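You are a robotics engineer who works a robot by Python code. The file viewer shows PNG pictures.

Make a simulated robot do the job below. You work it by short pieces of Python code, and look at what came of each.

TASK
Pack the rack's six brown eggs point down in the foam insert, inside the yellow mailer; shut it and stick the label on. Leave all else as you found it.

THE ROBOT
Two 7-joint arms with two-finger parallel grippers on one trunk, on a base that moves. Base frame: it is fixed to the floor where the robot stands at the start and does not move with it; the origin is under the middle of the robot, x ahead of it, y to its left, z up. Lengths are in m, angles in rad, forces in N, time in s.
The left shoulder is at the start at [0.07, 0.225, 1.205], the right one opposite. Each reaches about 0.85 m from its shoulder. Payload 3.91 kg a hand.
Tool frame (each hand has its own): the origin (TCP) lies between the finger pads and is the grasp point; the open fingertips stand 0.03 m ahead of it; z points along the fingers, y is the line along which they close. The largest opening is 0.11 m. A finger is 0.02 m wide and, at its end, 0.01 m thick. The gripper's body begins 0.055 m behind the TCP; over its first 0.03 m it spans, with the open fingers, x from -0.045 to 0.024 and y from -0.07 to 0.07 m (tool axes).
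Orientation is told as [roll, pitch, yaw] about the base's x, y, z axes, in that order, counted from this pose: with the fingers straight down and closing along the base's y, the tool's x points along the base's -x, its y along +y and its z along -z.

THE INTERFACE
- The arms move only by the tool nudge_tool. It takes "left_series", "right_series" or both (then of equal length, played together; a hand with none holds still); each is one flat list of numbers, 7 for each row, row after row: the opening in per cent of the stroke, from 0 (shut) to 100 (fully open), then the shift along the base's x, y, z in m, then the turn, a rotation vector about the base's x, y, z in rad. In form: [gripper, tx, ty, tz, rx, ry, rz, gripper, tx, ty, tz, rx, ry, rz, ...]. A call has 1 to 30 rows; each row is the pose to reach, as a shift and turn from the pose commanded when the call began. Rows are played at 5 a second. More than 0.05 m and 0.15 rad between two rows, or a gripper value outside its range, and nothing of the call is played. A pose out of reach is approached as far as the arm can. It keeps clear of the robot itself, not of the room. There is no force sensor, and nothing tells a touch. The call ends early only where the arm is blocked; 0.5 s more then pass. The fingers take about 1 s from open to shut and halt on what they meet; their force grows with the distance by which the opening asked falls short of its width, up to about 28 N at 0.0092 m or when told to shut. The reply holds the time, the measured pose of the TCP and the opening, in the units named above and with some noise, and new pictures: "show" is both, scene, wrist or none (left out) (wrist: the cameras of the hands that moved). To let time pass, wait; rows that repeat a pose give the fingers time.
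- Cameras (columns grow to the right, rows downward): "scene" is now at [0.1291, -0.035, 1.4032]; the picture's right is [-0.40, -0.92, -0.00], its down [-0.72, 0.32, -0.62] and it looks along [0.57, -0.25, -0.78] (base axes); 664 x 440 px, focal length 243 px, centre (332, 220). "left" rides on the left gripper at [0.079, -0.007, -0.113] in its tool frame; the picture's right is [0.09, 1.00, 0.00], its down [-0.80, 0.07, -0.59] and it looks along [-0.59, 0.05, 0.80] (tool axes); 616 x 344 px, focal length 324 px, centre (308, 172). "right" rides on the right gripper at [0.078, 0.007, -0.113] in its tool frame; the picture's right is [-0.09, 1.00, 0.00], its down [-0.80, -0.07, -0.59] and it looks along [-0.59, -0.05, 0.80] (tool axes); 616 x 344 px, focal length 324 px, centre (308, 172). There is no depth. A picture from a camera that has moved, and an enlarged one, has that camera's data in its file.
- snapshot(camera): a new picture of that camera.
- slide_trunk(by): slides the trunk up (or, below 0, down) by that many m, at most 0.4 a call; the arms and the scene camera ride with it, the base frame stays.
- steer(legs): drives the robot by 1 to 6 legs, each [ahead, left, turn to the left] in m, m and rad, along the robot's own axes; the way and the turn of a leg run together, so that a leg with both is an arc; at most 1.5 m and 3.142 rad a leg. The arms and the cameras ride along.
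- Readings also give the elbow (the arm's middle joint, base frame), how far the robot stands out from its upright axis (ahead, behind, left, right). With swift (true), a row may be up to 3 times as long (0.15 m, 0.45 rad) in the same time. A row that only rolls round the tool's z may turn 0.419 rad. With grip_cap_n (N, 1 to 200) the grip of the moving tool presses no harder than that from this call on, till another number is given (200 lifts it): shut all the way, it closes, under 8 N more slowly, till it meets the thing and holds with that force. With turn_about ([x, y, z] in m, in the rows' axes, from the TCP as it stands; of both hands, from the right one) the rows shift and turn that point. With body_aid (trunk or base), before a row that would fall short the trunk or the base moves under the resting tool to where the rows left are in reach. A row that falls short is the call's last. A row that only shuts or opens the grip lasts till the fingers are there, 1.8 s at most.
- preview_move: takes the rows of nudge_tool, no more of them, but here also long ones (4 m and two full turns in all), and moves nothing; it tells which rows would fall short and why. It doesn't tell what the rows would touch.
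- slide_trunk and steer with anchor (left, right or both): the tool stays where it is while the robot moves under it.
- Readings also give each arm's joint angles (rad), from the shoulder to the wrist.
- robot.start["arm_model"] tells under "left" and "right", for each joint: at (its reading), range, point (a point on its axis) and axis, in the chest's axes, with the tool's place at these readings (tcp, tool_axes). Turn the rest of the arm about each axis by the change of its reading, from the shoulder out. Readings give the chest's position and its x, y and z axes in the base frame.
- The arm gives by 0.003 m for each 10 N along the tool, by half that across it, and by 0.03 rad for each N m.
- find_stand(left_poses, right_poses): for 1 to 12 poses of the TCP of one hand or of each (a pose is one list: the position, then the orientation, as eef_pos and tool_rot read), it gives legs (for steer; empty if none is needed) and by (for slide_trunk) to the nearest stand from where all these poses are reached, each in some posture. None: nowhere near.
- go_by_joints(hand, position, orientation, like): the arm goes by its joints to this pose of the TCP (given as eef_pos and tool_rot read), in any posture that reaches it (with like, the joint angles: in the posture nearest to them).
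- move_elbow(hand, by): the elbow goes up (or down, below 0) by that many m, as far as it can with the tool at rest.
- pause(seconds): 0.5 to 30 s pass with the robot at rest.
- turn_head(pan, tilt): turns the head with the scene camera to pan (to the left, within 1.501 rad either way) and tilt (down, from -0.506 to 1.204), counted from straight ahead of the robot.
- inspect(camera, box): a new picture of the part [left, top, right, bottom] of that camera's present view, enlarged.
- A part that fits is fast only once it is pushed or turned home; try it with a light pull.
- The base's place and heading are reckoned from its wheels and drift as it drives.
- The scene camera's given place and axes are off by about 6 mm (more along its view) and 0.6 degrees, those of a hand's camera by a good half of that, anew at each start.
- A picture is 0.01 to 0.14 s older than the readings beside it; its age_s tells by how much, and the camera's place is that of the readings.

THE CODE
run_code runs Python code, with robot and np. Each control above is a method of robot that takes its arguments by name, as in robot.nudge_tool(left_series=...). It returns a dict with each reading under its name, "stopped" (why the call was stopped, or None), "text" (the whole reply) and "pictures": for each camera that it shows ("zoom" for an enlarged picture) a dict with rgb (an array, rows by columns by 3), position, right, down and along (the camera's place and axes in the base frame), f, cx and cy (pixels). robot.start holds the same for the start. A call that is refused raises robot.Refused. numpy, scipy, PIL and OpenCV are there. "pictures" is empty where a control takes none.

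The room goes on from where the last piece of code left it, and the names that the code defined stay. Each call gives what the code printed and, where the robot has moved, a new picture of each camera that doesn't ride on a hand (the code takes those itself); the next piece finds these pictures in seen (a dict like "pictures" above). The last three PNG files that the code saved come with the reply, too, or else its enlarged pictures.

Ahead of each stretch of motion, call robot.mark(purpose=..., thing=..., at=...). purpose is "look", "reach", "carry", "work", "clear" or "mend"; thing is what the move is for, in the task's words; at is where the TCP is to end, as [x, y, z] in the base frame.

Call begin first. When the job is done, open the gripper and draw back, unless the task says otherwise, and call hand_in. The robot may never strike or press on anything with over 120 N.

Request:
begin()

```text
The code runs in /workdir/runs/start0.
t: 0.0
left_eef_pos: [0.5106, 0.0099, 1.1004]
left_tool_rot: [-0.001, -0.001, -0.001]
left_gripper_width: 0.1098
left_joint angles: [2.162, 0.12, -1.909, 1.351, -1.461, 0.623, 2.735]
left_elbow: [0.324, 0.241, 1.3689]
right_eef_pos: [0.3625, -0.3625, 1.0109]
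right_tool_rot: [0.002, -0.001, 0.0]
right_gripper_width: 0.1101
right_joint angles: [-0.192, 1.927, 0.276, 2.187, -1.417, 0.321, 2.295]
right_elbow: [0.112, -0.5061, 1.3097]
trunk travel left (down, up): [-0.7, 0.24]
robot x, y, heading: [0.0, 0.0005, -0.0]
stands out: [0.562, 0.265, 0.313, 0.585]
chest position: [0.0044, -0.0017, 1.2044]
chest axes: [[1.0, 0.0, -0.0037], [0.0, 1.0, 0.0018], [0.0037, -0.0018, 1.0]]
head pan, tilt: [-0.415, 0.897]
at 0 s; pictures: scene
```

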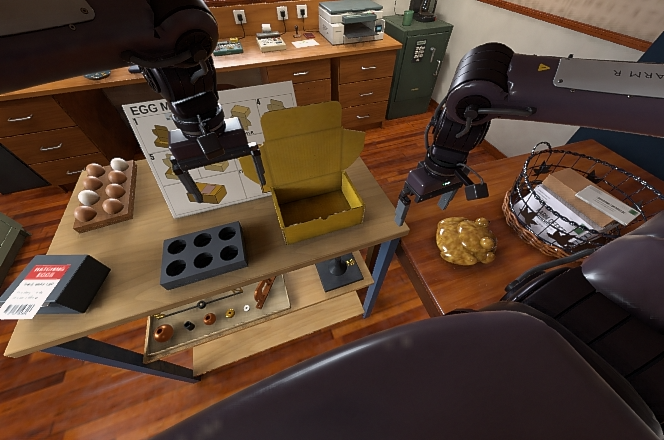

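```python
import numpy as np, cv2, json
from PIL import Image
print(robot.start.keys())
for k,v in robot.start.items():
    if k not in('pictures','text'): print(k,v)
def save(p,name):
    Image.fromarray(np.asarray(p['rgb']).astype(np.uint8)).save(name)
    print(name,{k:(np.round(v,4).tolist() if k!='rgb' else np.shape(v)) for k,v in p.items()})
r=robot.inspect(camera='scene',box=[110,70,310,230]); save(r['pictures']['zoom'],'a.png')
r=robot.inspect(camera='scene',box=[230,90,400,260]); save(r['pictures']['zoom'],'b.png')
r=robot.inspect(camera='scene',box=[0,140,260,330]); save(r['pictures']['zoom'],'c.png')
```

```text
dict_keys(['stopped', 'text', 't', 'left_eef_pos', 'left_tool_rot', 'left_gripper_width', 'left_joint angles', 'left_elbow', 'right_eef_pos', 'right_tool_rot', 'right_gripper_width', 'right_joint angles', 'right_elbow', 'trunk travel left (down, up)', 'robot x, y, heading', 'stands out', 'chest position', 'chest axes', 'head pan, tilt', 'pictures', 'arm_model'])
stopped None
t 0.0
left_eef_pos [0.5106, 0.0099, 1.1004]
left_tool_rot [-0.001, -0.001, -0.001]
left_gripper_width 0.1098
left_joint angles [2.162, 0.12, -1.909, 1.351, -1.461, 0.623, 2.735]
left_elbow [0.324, 0.241, 1.3689]
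right_eef_pos [0.3625, -0.3625, 1.0109]
right_tool_rot [0.002, -0.001, 0.0]
right_gripper_width 0.1101
right_joint angles [-0.192, 1.927, 0.276, 2.187, -1.417, 0.321, 2.295]
right_elbow [0.112, -0.5061, 1.3097]
trunk travel left (down, up) [-0.7, 0.24]
robot x, y, heading [0.0, 0.0005, -0.0]
stands out [0.562, 0.265, 0.313, 0.585]
chest position [0.0044, -0.0017, 1.2044]
chest axes [[1.0, 0.0, -0.0037], [0.0, 1.0, 0.0018], [0.0037, -0.0018, 1.0]]
head pan, tilt [-0.415, 0.897]
arm_model {'left': {'at': [2.16229, 0.12043, -1.90869, 1.35071, -1.46032, 0.62361, 2.73528], 'range': [[-1.15192, 2.96706], [-0.40143, 2.56563], [-2.56563, 2.56563], [0.03491, 2.51327], [-1.46608, 1.46608], [-2.00713, 2.00713], [-3.00197, 3.00197]], 'point': [[0.0655, 0.1571, 0.0002], [0.0655, 0.2271, 0.0], [0.1395, 0.238, 0.0501], [0.3177, 0.2447, 0.1628], [0.4615, -0.0019, 0.151], [0.5022, 0.0152, 0.0904], [0.5026, 0.015, 0.0354]], 'axis': [[0.0, -1.0, 0.0018], [-0.5607, 0.0015, 0.828], [-0.822, -0.1212, -0.5565], [0.4961, 0.3276, -0.8041], [-0.7411, -0.3228, -0.5887], [-0.395, 0.9187, -0.0064], [-0.0079, 0.0036, 1.0]], 'slides': [False, False, False, False, False, False, False], 'tcp': [0.5037, 0.0145, -0.0996], 'tool_axes': [[-1.0, 0.0002, -0.0079], [0.0002, 1.0, -0.0036], [0.0079, -0.0036, -1.0]]}, 'right': {'at': [-0.19129, 1.92719, 0.27541, 2.18672, -1.41773, 0.32149, 2.29546], 'range': [[-1.15192, 2.96706], [-0.40143, 2.56563], [-2.56563, 2.56563], [0.03491, 2.51327], [-1.46608, 1.46608], [-2.00713, 2.00713], [-3.00197, 3.00197]], 'point': [[0.0655, -0.1529, 0.0007], [0.0655, -0.2229, 0.0008], [0.0714, -0.3072, 0.0318], [0.1049, -0.5019, 0.1056], [0.3377, -0.3398, 0.0718], [0.3539, -0.3577, 0.0008], [0.3543, -0.3579, -0.0542]], 'axis': [[0.0, -1.0, 0.0018], [-0.9825, 0.0003, 0.1865], [0.0651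, -0.9366, 0.3444], [-0.099, 0.3373, 0.9362], [0.6268, -0.7095, 0.322], [0.7487, 0.6629, 0.0032], [0.0066, -0.0026, -1.0]], 'slides': [False, False, False, False, False, False, False], 'tcp': [0.3551, -0.3582, -0.1892], 'tool_axes': [[-1.0, 0.0, -0.0066], [0.0, 1.0, -0.0026], [0.0066, -0.0026, -1.0]]}}
a.png {'position': [0.1291, -0.035, 1.4032], 'right': [-0.4035, -0.915, -0.0001], 'down': [-0.7177, 0.3166, -0.6203], 'along': [0.5676, -0.2502, -0.7844], 'f': 668.9, 'cx': 667.5, 'cy': 412.5, 'age_s': 0.042, 'rgb': (440, 664, 3)}
b.png {'position': [0.1291, -0.035, 1.4032], 'right': [-0.4035, -0.915, -0.0001], 'down': [-0.7177, 0.3166, -0.6203], 'along': [0.5676, -0.2502, -0.7844], 'f': 629.6, 'cx': 376.0, 'cy': 336.5, 'age_s': 0.042, 'rgb': (440, 664, 3)}
c.png {'position': [0.1291, -0.035, 1.4032], 'right': [-0.4035, -0.915, -0.0001], 'down': [-0.7177, 0.3166, -0.6203], 'along': [0.5676, -0.2502, -0.7844], 'f': 563.3, 'cx': 768.8, 'cy': 185.3, 'age_s': 0.042, 'rgb': (440, 664, 3)}
at 0 s; pictures: a.png, b.png, c.png
```

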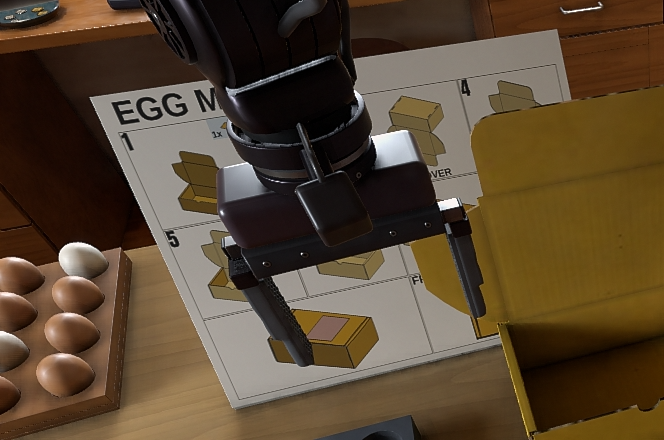

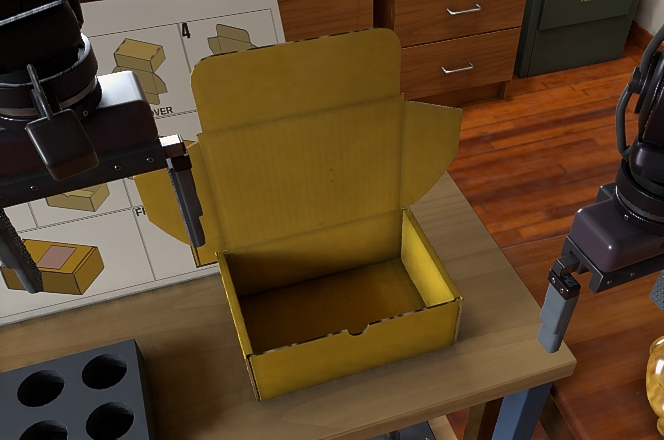

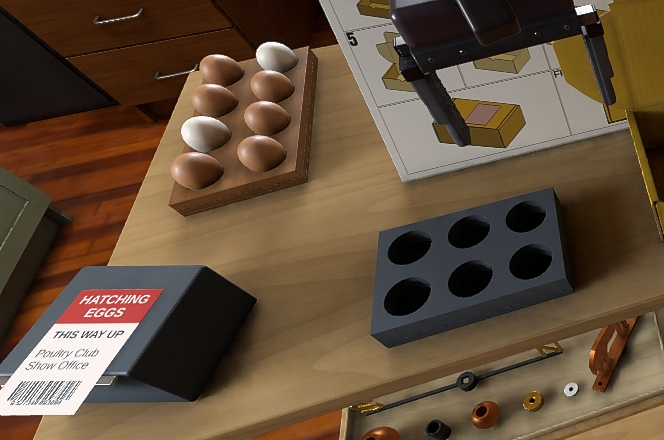

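```python
r=robot.snapshot(camera='left'); save(r['pictures']['left'],'a.png'); L0=r['pictures']['left']
r=robot.snapshot(camera='right'); save(r['pictures']['right'],'b.png'); R0=r['pictures']['right']
r=robot.snapshot(camera='scene'); S0=r['pictures']['scene']
r=robot.inspect(camera='scene',box=[60,145,150,240]); save(r['pictures']['zoom'],'c.png')
```

```text
a.png {'position': [0.4332, 0.0034, 1.2149], 'right': [-0.0877, 0.9961, -0.0012], 'down': [0.8006, 0.0713, 0.5948], 'along': [0.5927, 0.0511, -0.8038], 'f': 324.4, 'cx': 308.0, 'cy': 172.0, 'age_s': 0.044, 'rgb': (344, 616, 3)}
b.png {'position': [0.2846, -0.3544, 1.1223], 'right': [0.088, 0.9961, 0.0003], 'down': [0.8008, -0.0709, 0.5947], 'along': [0.5924, -0.052, -0.8039], 'f': 324.4, 'cx': 308.0, 'cy': 172.0, 'age_s': 0.049, 'rgb': (344, 616, 3)}
c.png {'position': [0.1291, -0.035, 1.4032], 'right': [-0.4035, -0.915, -0.0001], 'down': [-0.7177, 0.3166, -0.6203], 'along': [0.5676, -0.2502, -0.7844], 'f': 1126.6, 'cx': 1383.4, 'cy': 347.4, 'age_s': 0.042, 'rgb': (440, 664, 3)}
at 0 s; pictures: a.png, b.png, c.png
```

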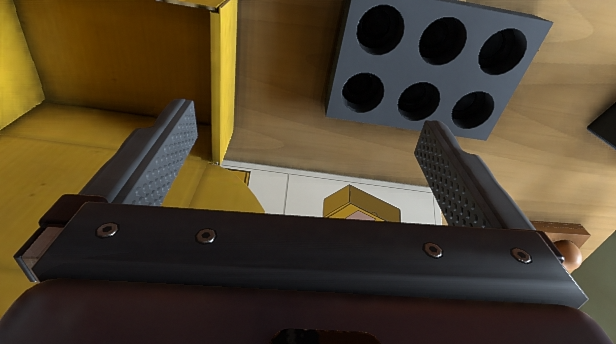

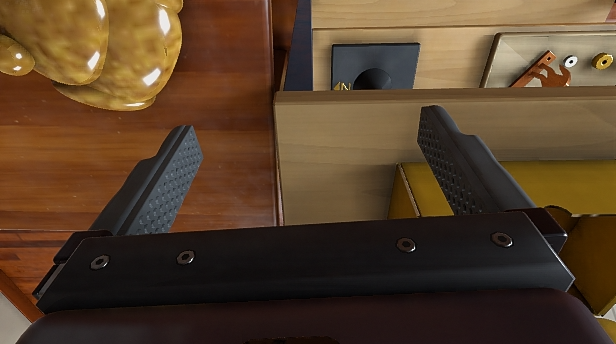

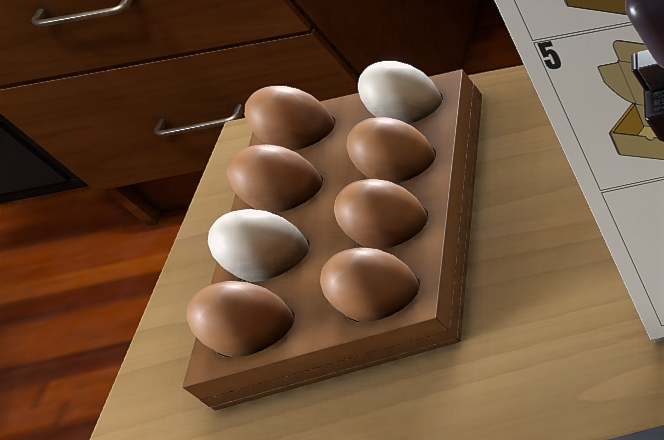

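```python
from scipy.spatial.transform import Rotation as Rot
def cam(p):
    return np.array(p['position'],float),np.array([p['right'],p['down'],p['along']],float).T,p['f'],p['cx'],p['cy']
def ray(p,uv):
    o,R,f,cx,cy=cam(p); d=R@np.array([(uv[0]-cx)/f,(uv[1]-cy)/f,1.]); return o,d/np.linalg.norm(d)
def proj(p,X):
    o,R,f,cx,cy=cam(p); q=(np.asarray(X,float)-o)@R
    return np.stack([cx+f*q[...,0]/q[...,2],cy+f*q[...,1]/q[...,2]],-1)
def onz(p,uv,z):
    o,d=ray(p,uv); return o+d*(z-o[2])/d[2]
def onplane(p,uv,P,n):
    o,d=ray(p,uv); return o+d*np.dot(np.asarray(P)-o,n)/np.dot(d,n)
def tri(*obs):
    A=np.zeros((3,3));b=np.zeros(3);rs=[]
    for p,uv in obs:
        o,d=ray(p,uv);M=np.eye(3)-np.outer(d,d);A+=M;b+=M@o;rs.append((o,M))
    X=np.linalg.solve(A,b)
    return X,[round(float(np.linalg.norm(M@(X-o))),4) for o,M in rs]
def zoom(camera,box):
    return robot.inspect(camera=camera,box=[int(round(b)) for b in box])['pictures']['zoom']
def virt(p,target,f=1500,W=800,H=600,up=(0,0,1)):
    o,R,f0,cx,cy=cam(p); a=np.asarray(target,float)-o;a/=np.linalg.norm(a)
    r=np.cross(a,up);r/=np.linalg.norm(r);d=np.cross(a,r)
    Rv=np.array([r,d,a]).T
    K=np.array([[f0,0,cx-.5],[0,f0,cy-.5],[0,0,1]]);Kv=np.array([[f,0,W/2-.5],[0,f,H/2-.5],[0,0,1]])
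    Hm=Kv@Rv.T@R@np.linalg.inv(K)
    im=cv2.warpPerspective(np.asarray(p['rgb']).astype(np.uint8),Hm,(W,H),flags=cv2.INTER_CUBIC)
    return dict(rgb=im,position=o,right=r,down=d,along=a,f=f,cx=W/2,cy=H/2)
def sv(p,name,scale=1):
    im=np.asarray(p['rgb'] if isinstance(p,dict) else p).astype(np.uint8)
    if scale!=1: im=cv2.resize(im,None,fx=scale,fy=scale,interpolation=cv2.INTER_CUBIC)
    Image.fromarray(im).save(name)
ZE=zoom('scene',[60,145,150,240])
V=virt(ZE,onz(S0,(103,193),0.85),f=2200); sv(V,'a.png')
ZF=zoom('scene',[150,212,258,296]); save(ZF,'b.png')
ZFL=zoom('left',[310,0,570,150]); save(ZFL,'c.png')
```

```text
b.png {'position': [0.1291, -0.035, 1.4032], 'right': [-0.4035, -0.915, -0.0001], 'down': [-0.7177, 0.3166, -0.6203], 'along': [0.5676, -0.2502, -0.7844], 'f': 1274.1, 'cx': 1002.5, 'cy': 41.9, 'age_s': 0.042, 'rgb': (440, 664, 3)}
c.png {'position': [0.4332, 0.0034, 1.2149], 'right': [-0.0877, 0.9961, -0.0012], 'down': [0.8006, 0.0713, 0.5948], 'along': [0.5927, 0.0511, -0.8038], 'f': 744.0, 'cx': 5.3, 'cy': 394.5, 'age_s': 0.044, 'rgb': (344, 616, 3)}
at 0 s; pictures: a.png, b.png, c.png
```

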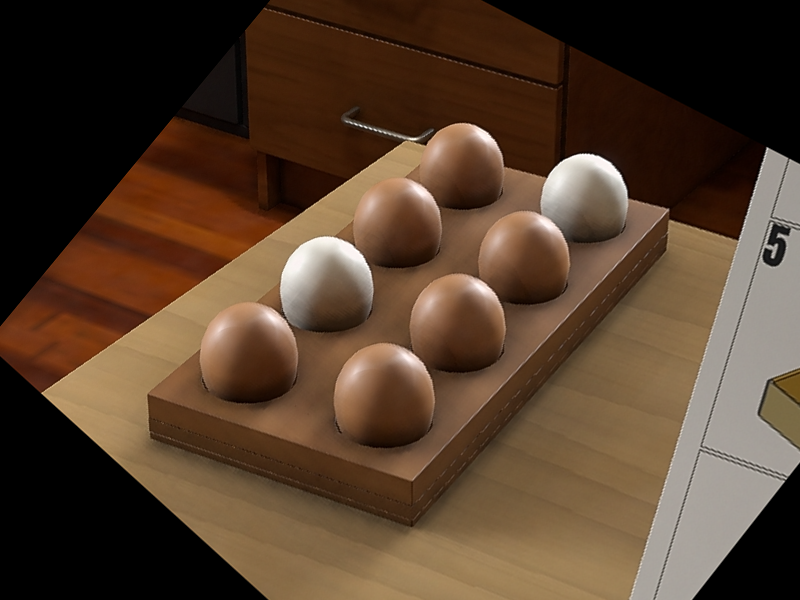

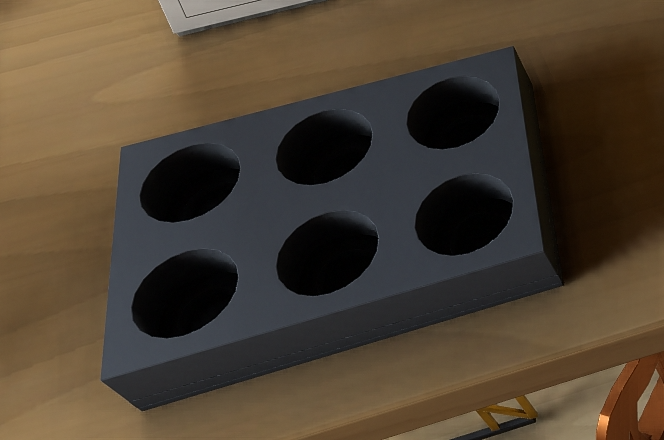

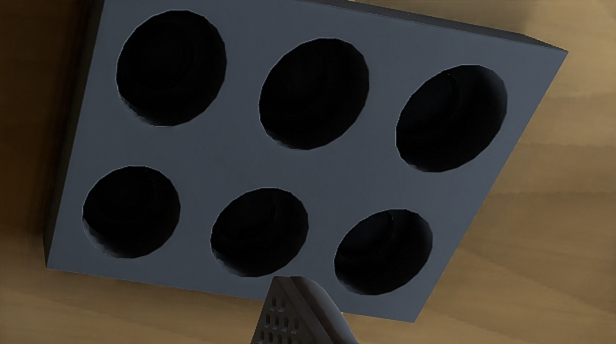

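```python
pairs={'farL':((121,148),(414,322)),'farR':((514,46),(46,267)),'nearL':((102,379),(568,52)),
'h_farL':((190,182),(383,251)),'h_farM':((324,147),(259,232)),'h_farR':((453,113),(131,212)),
'h_nL':((185,293),(451,118)),'h_nM':((327,253),(314,93)),'h_nR':((464,214),(171,68))}
for k,(a,b) in pairs.items():
    X,e=tri((ZF,a),(ZFL,b)); print(k,X.round(4),e)
ims=[]
for box in ([72,158,108,194],[98,152,134,188],[68,188,104,224],[95,180,131,216]):
    z=zoom('scene',box); c=onz(S0,((box[0]+box[2])/2,(box[1]+box[3])/2),0.85)
    ims.append(virt(z,c,f=4500,W=600,H=500)['rgb'])
sv(np.vstack([np.hstack(ims[:2]),np.hstack(ims[2:])]),'a.png')
```

```text
farL [0.5963 0.2094 0.9098] [0.0029, 0.0029]
farR [0.5901 0.033  0.8997] [0.0029, 0.0029]
nearL [0.4768 0.2186 0.9089] [0.0032, 0.0032]
h_farL [0.5623 0.1804 0.9104] [0.0026, 0.0026]
h_farM [0.5601 0.1241 0.9071] [0.0028, 0.0028]
h_farR [0.5581 0.0668 0.9032] [0.0028, 0.0028]
h_nL [0.5045 0.1856 0.9088] [0.0028, 0.0028]
h_nM [0.5007 0.1285 0.9074] [0.0028, 0.0028]
h_nR [0.4974 0.0707 0.9053] [0.0028, 0.0028]
at 0 s; pictures: a.png
```

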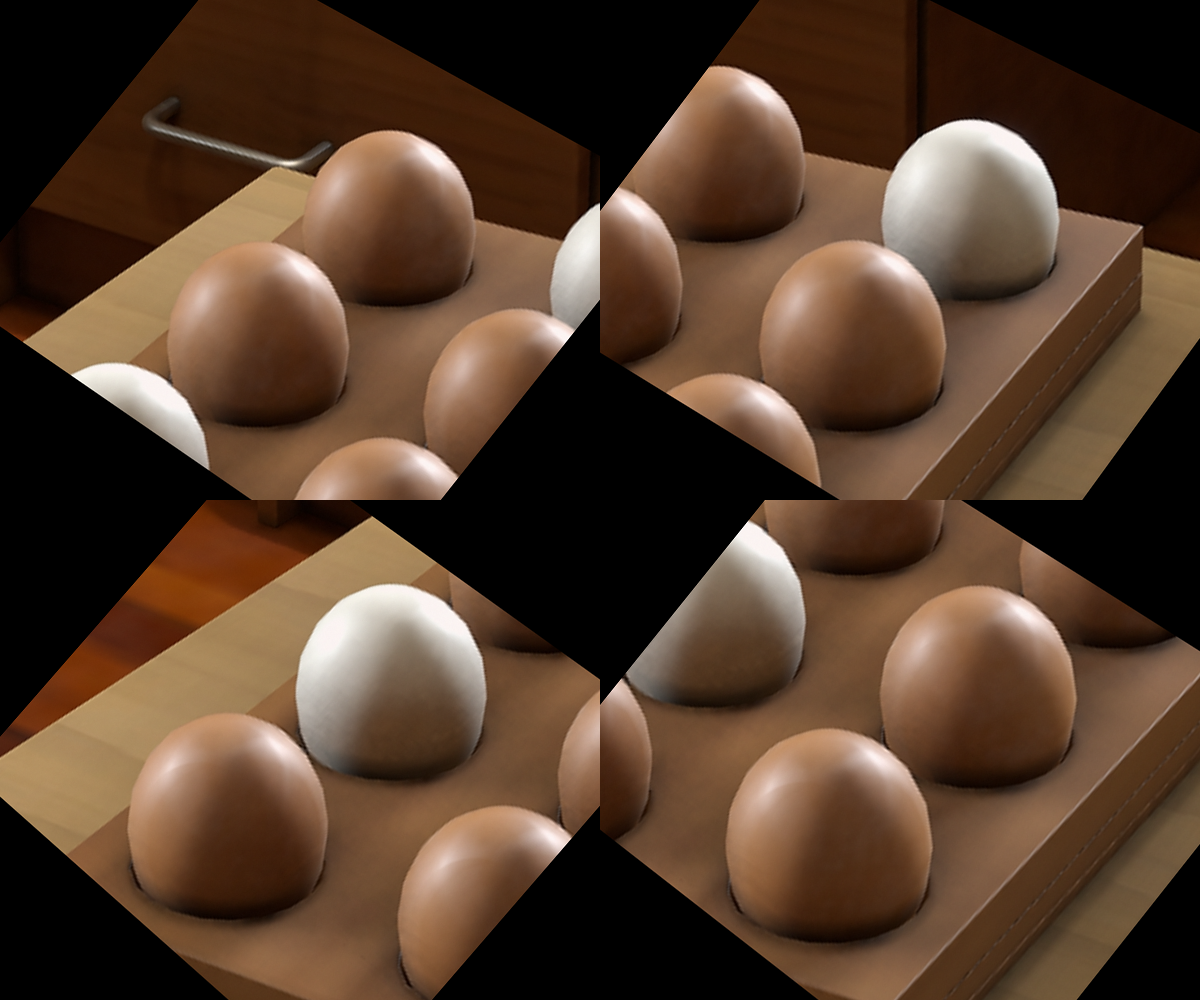

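```python
ZB=zoom('scene',[262,165,378,250]); sv(ZB,'a.png',1.6)
ZL=zoom('scene',[235,92,380,205]); sv(ZL,'b.png',1.6)
ZLab=zoom('scene',[0,243,120,328]); sv(ZLab,'c.png',1.6)
```

```text
at 0 s; pictures: a.png, b.png, c.png
```

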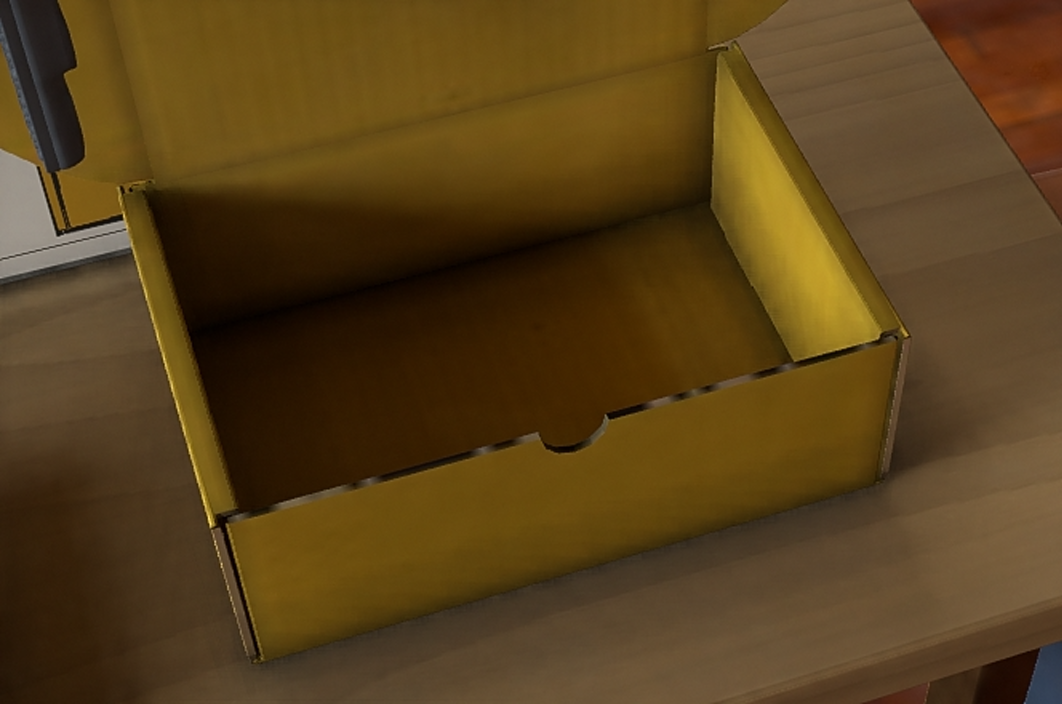

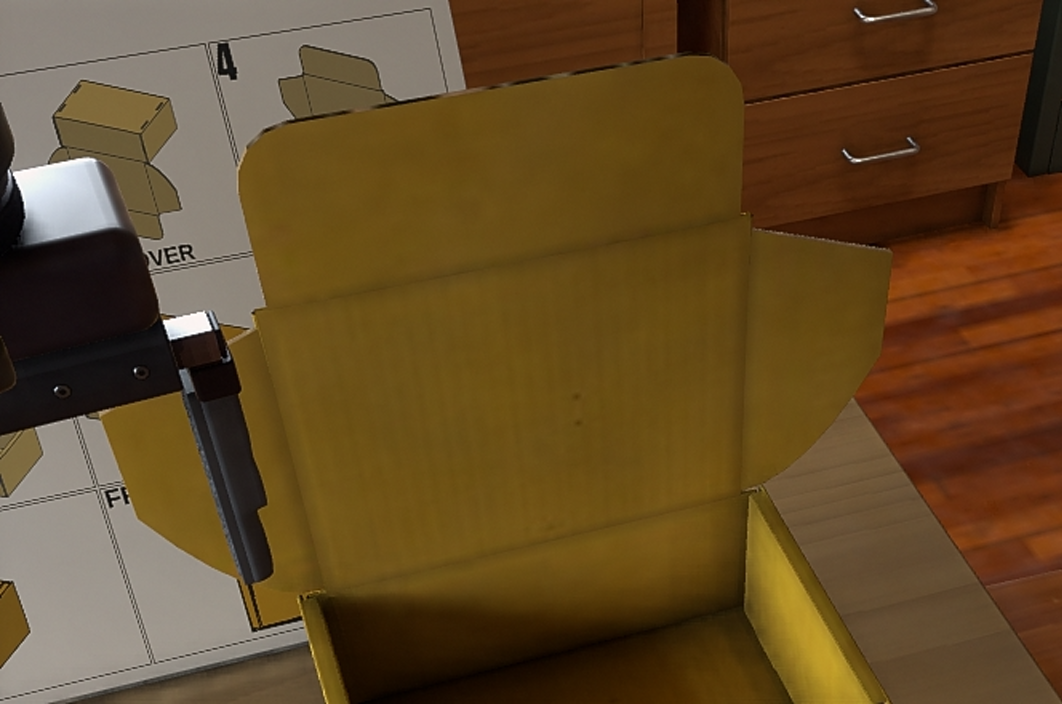

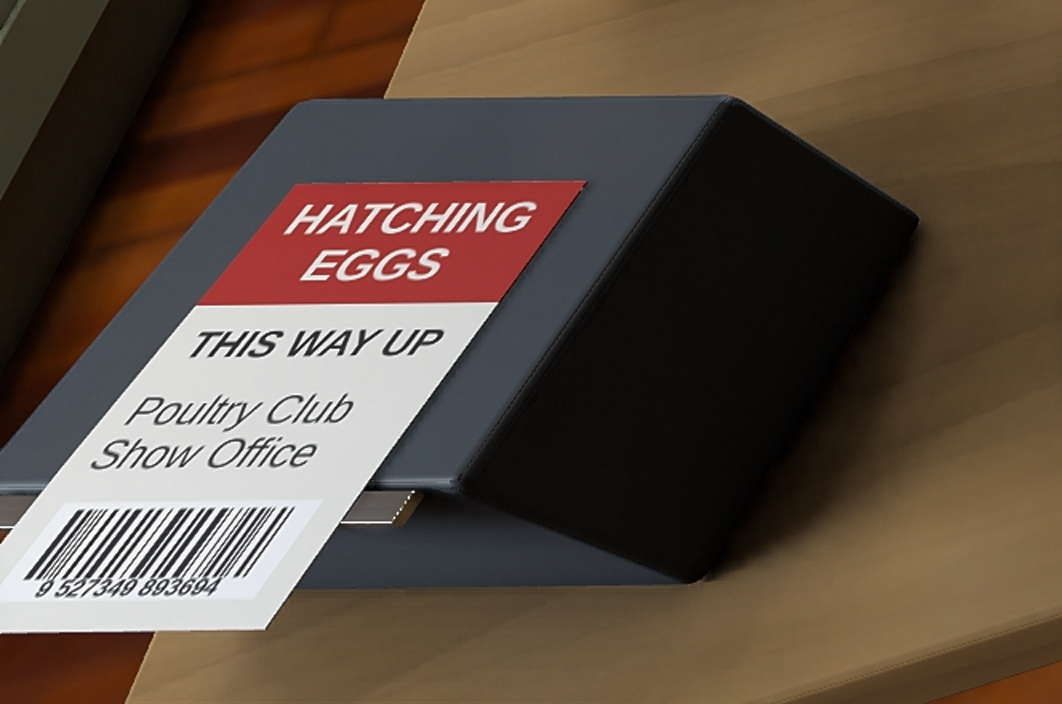

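```python
def vert_h(p,top,uv):
    o,d=ray(p,uv); A=np.array([d,[0,0,-1]]).T; s=np.linalg.lstsq(A,np.array(top)-o,rcond=None)[0]; return (o+d*s[0])
t=onz(ZF,(102,379),0.907); print('foam nearL top',t,'bottom',vert_h(ZF,t,(142,410)))
t=onz(ZF,(542,251),0.907); print('foam nearR top',t,'bottom',vert_h(ZF,t,(563,285)))
zt=0.865
B=lambda u,v:(u/1.6,v/1.6)
for n,bot,top in (('FL',(257,662),(213,527)),('FR',(886,481),(909,336))):
    b=onz(ZB,B(*bot),zt); print(n,b,vert_h(ZB,b,B(*top)))
for n,uv in (('BL',(120,186)),('BR',(736,42))): print(n,onz(ZB,B(*uv),zt+0.075))
Z1=zoom('scene',[170,160,226,216]);Z2=zoom('scene',[235,140,291,196]);Z3=zoom('scene',[385,175,465,231])
sv(np.hstack([Z1['rgb'],Z2['rgb']]),'a.png');sv(Z3,'b.png')
for z in (Z1,Z2,Z3): print(z['rgb'].shape,z['f'],z['cx'],z['cy'])
ZLb=zoom('left',[0,0,300,200]); sv(ZLb,'c.png',1.6)
```

```text
foam nearL top [0.47590712 0.21625971 0.907     ] bottom [0.47569711 0.21654907 0.87541885]
foam nearR top [0.46262977 0.03917481 0.907     ] bottom [0.46273997 0.03867575 0.87466812]
FL [ 0.49015883 -0.06552802  0.865     ] [ 0.49032065 -0.06347528  0.93771532]
FR [ 0.47376537 -0.28105539  0.865     ] [ 0.47386972 -0.28090908  0.93828328]
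BL [ 0.63487578 -0.07507217  0.94      ]
BR [ 0.61817176 -0.29093675  0.94      ]
(440, 664, 3) 1911.2 1384.9 471.4
(440, 664, 3) 1911.2 874.1 628.6
(440, 664, 3) 1911.2 -398.7 353.6
at 0 s; pictures: a.png, b.png, c.png
```

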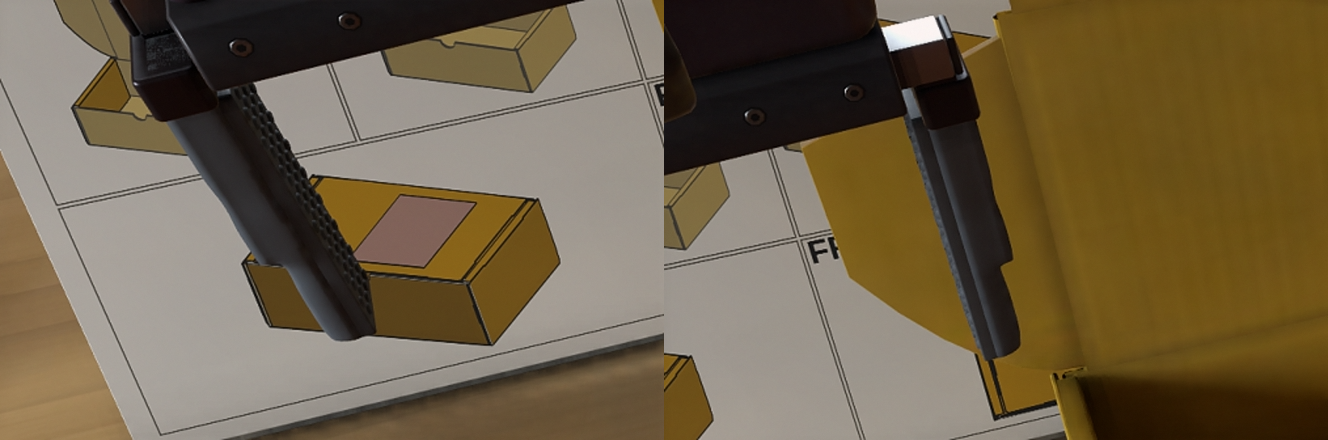

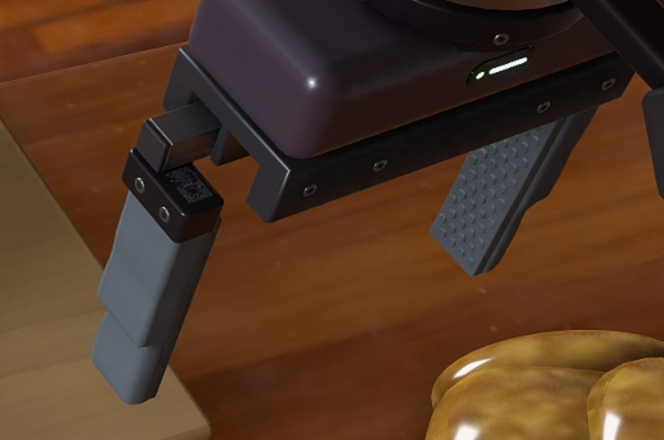

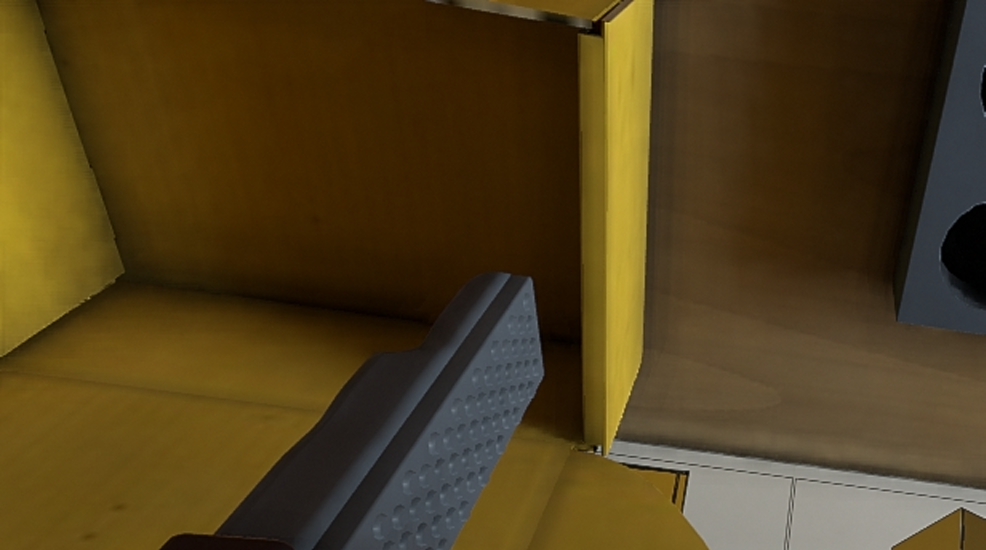

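```python
R0m=np.diag([-1.,1,-1])
def toolR(rpy): return Rot.from_euler('xyz',rpy).as_matrix()@R0m
def rpy_of(R): return Rot.from_matrix(R@R0m.T).as_euler('xyz')
def pose(r,h): return np.array(r[h+'_eef_pos']),toolR(r[h+'_tool_rot']),r[h+'_gripper_width']
def draw(p,segs,scale=1,col=(0,255,0),im=None):
    if im is None:
        im=np.asarray(p['rgb']).astype(np.uint8).copy()
        if scale!=1: im=cv2.resize(im,None,fx=scale,fy=scale,interpolation=cv2.INTER_CUBIC)
    for s in segs:
        s=np.atleast_2d(np.array(s,float)); o,R,f,cx,cy=cam(p)
        if ((s-o)@R)[:,2].min()<0.01: continue
        q=(proj(p,s)*scale-0.5)*16
        if np.abs(q).max()>1e7: continue
        if len(q)==1: cv2.circle(im,tuple(int(v) for v in q[0]),32,col,-1,cv2.LINE_AA,4)
        else: cv2.polylines(im,[q.astype(np.int32)],False,col,1,cv2.LINE_AA,4)
    return im
def fingers(P,R,w):
    segs=[]
    for s in(-1,1):
        y0=s*w/2;y1=s*(w/2+.01)
        segs.append([P+R@np.array(v) for v in([-.01,y0,-.04],[-.01,y0,.03],[.01,y0,.03],[.01,y0,-.04])])
        segs.append([P+R@np.array(v) for v in([-.01,y0,.03],[-.01,y1,.03],[.01,y1,.03],[.01,y0,.03])])
    return segs
st=robot.start
fl=fingers(*pose(st,'left'));fr=fingers(*pose(st,'right'))
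sv(np.vstack([np.hstack([draw(Z1,fl),draw(Z2,fl)]),np.hstack([draw(Z3,fr),draw(Z3,[])])]),'a.png')
a=zoom('left',[130,80,240,170]);b=zoom('left',[390,100,500,190]);c=zoom('right',[130,105,240,195]);d=zoom('right',[390,85,500,175])
FZ=dict(la=a,lb=b,ra=c,rb=d)
sv(np.vstack([np.hstack([draw(a,fl),draw(b,fl)]),np.hstack([draw(c,fr),draw(d,fr)])]),'b.png')
```

```text
at 0 s; pictures: a.png, b.png
```

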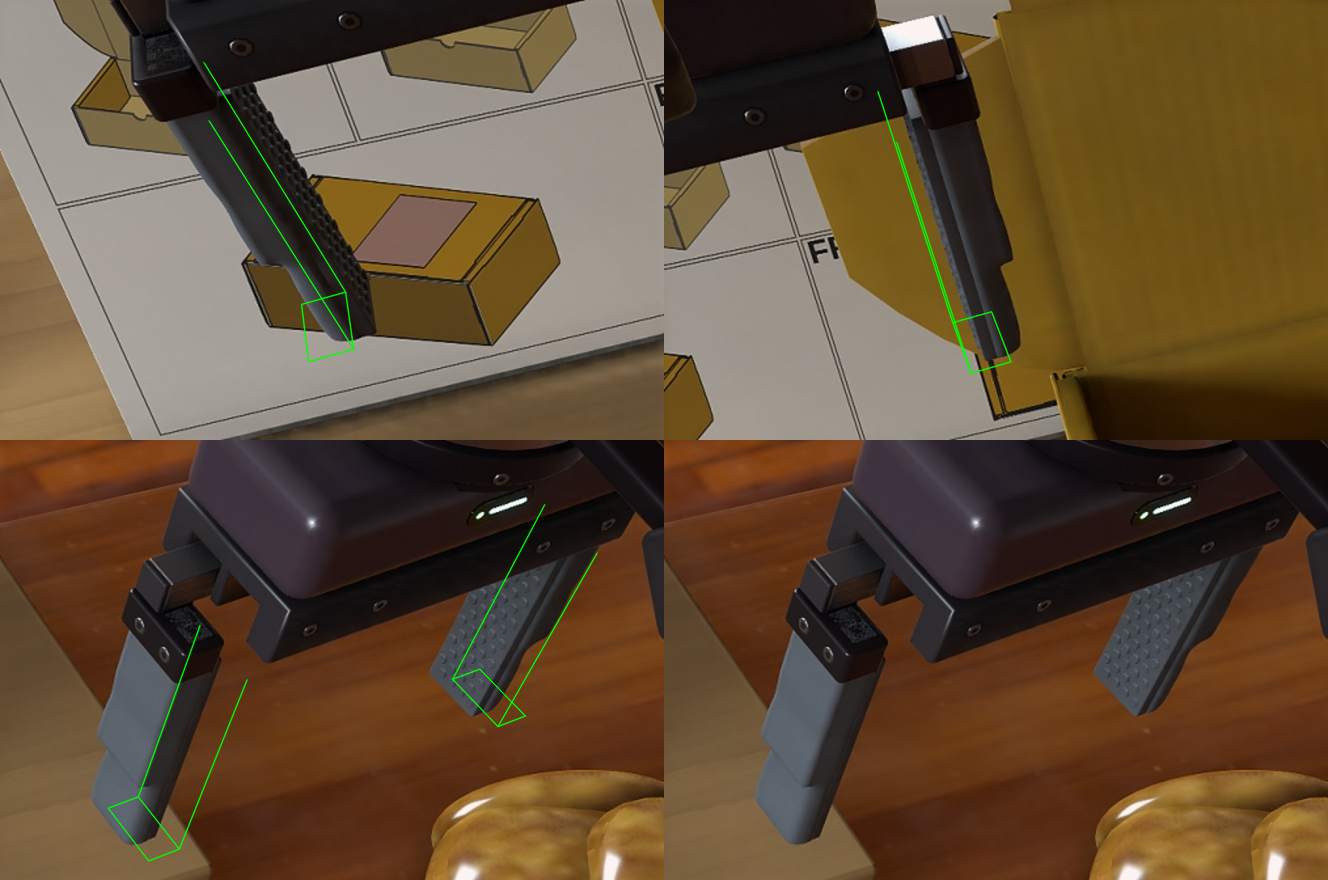

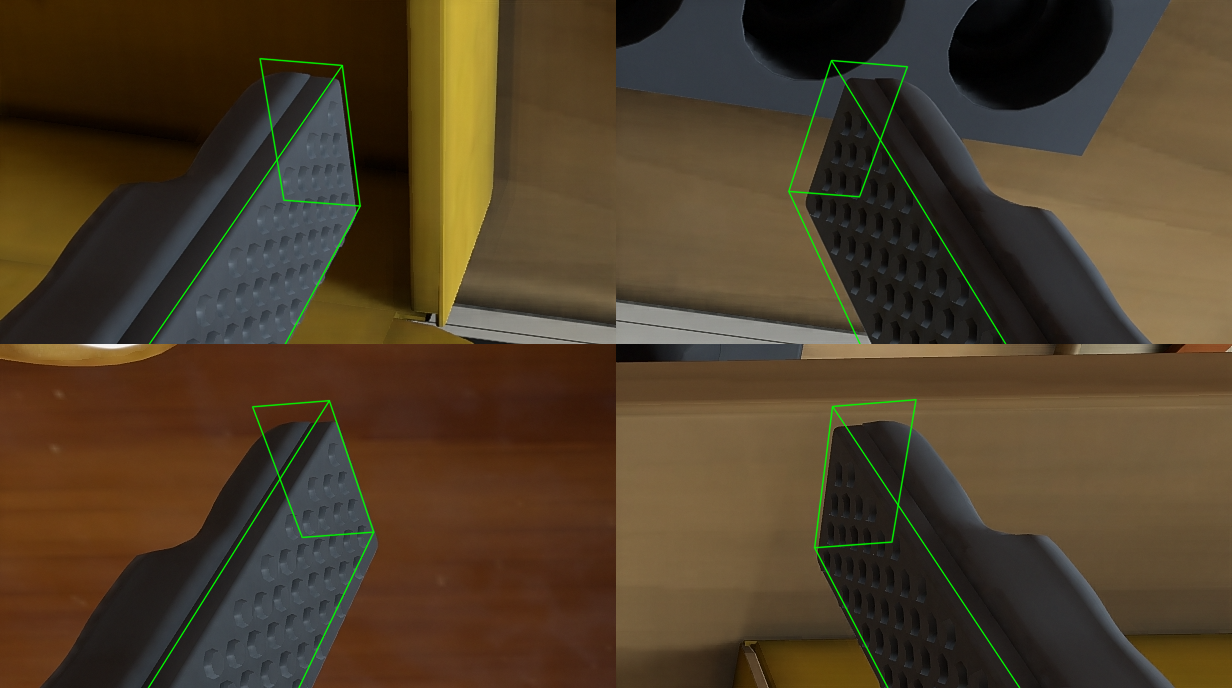

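```python
def grid(im,step=50):
    im=im.copy();H,W=im.shape[:2]
    for x in range(0,W,step):
        cv2.line(im,(x,0),(x,6),(0,255,255),1); cv2.putText(im,str(x),(x+2,16),0,0.35,(0,255,255),1)
    for y in range(0,H,step):
        cv2.line(im,(0,y),(6,y),(0,255,255),1); cv2.putText(im,str(y),(8,y+4),0,0.35,(0,255,255),1)
    return im
def gam(im,g=0.6): return (255*(np.asarray(im)/255.)**g).astype(np.uint8)
SC={}
SC['l1']=zoom('left',[85,195,230,275]);SC['l2']=zoom('left',[405,212,550,292]);SC['r1']=zoom('right',[70,220,215,300]);SC['r2']=zoom('right',[380,202,525,282])
sv(gam(np.vstack([np.hstack([SC['l1']['rgb'],SC['l2']['rgb']]),np.hstack([SC['r1']['rgb'],SC['r2']['rgb']])])),'a.png')
sv(gam(np.vstack([np.hstack([FZ['la']['rgb'],FZ['lb']['rgb']]),np.hstack([FZ['ra']['rgb'],FZ['rb']['rgb']])])),'b.png')
sv(gam(np.vstack([np.hstack([Z1['rgb'],Z2['rgb']]),np.hstack([Z3['rgb'],Z3['rgb']*0])])),'c.png')
```

```text
at 0 s; pictures: a.png, b.png, c.png
```

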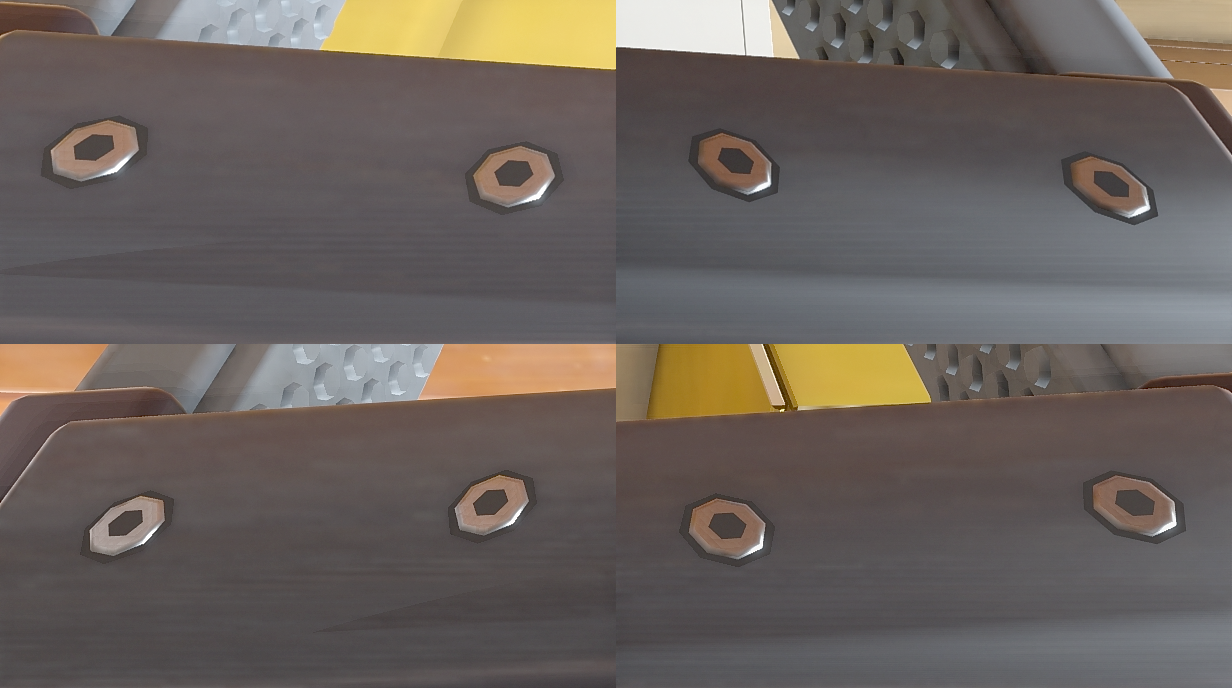

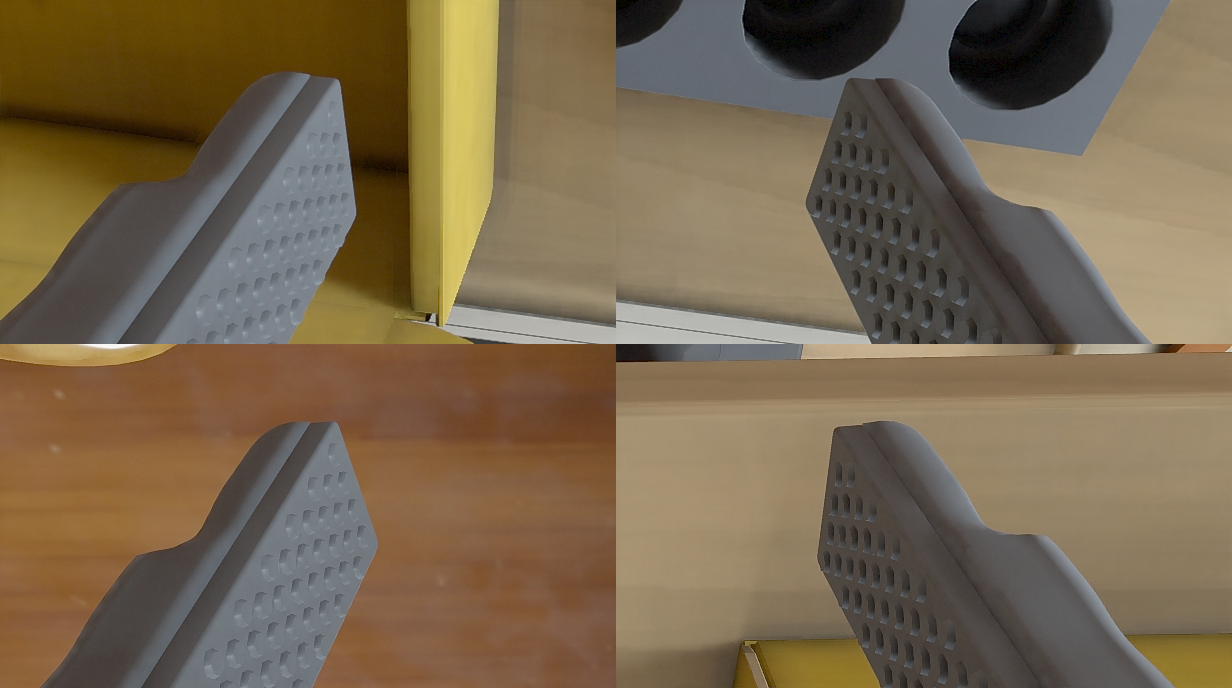

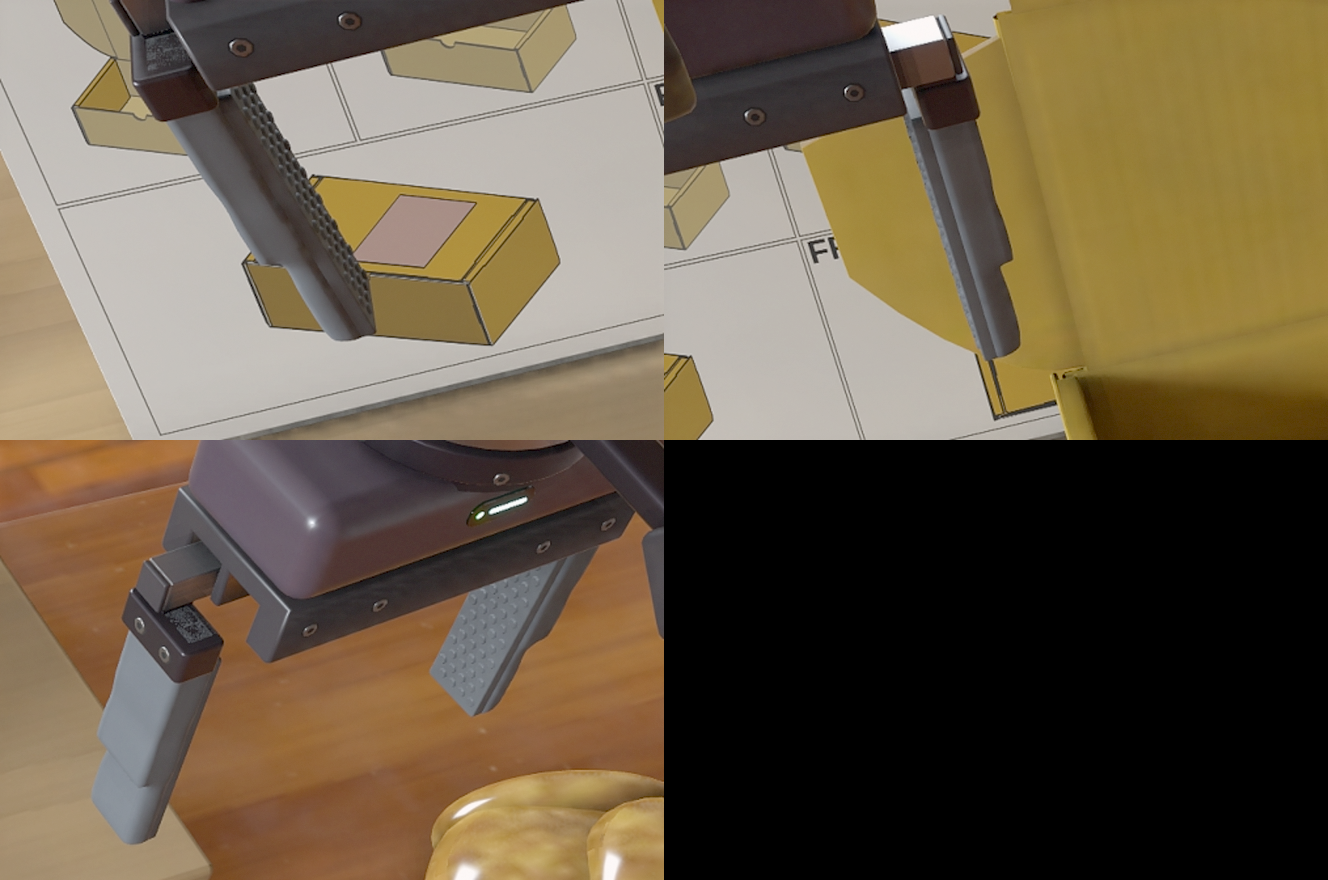

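```python
for i in range(4):
    r=robot.snapshot(camera='left'); p=r['pictures']['left']
    print([k for k in r.keys()] if i==0 else '', r.get('left_eef_pos'),r.get('left_tool_rot'),p['position'],p['along'])
print(r['text'])
try:
    r=robot.preview_move(left_series=[100,0,0,0,0,0,0]); print(r)
except Exception as e: print(e)
import inspect as _i
print([m for m in dir(robot) if not m.startswith('_')])
```

```text
['stopped', 'text', 'taken', 'pictures'] None None [0.4332 0.0034 1.2149] [ 0.5927  0.0511 -0.8038]
 None None [0.4332 0.0034 1.2149] [ 0.5927  0.0511 -0.8038]
 None None [0.4332 0.0034 1.2149] [ 0.5927  0.0511 -0.8038]
 None None [0.4332 0.0034 1.2149] [ 0.5927  0.0511 -0.8038]
taken
{'stopped': None, 'text': 'every row is in reach', 'every row is in reach': '', 'pictures': {}}
['Refused', 'start']
at 0 s; pictures: scene
```

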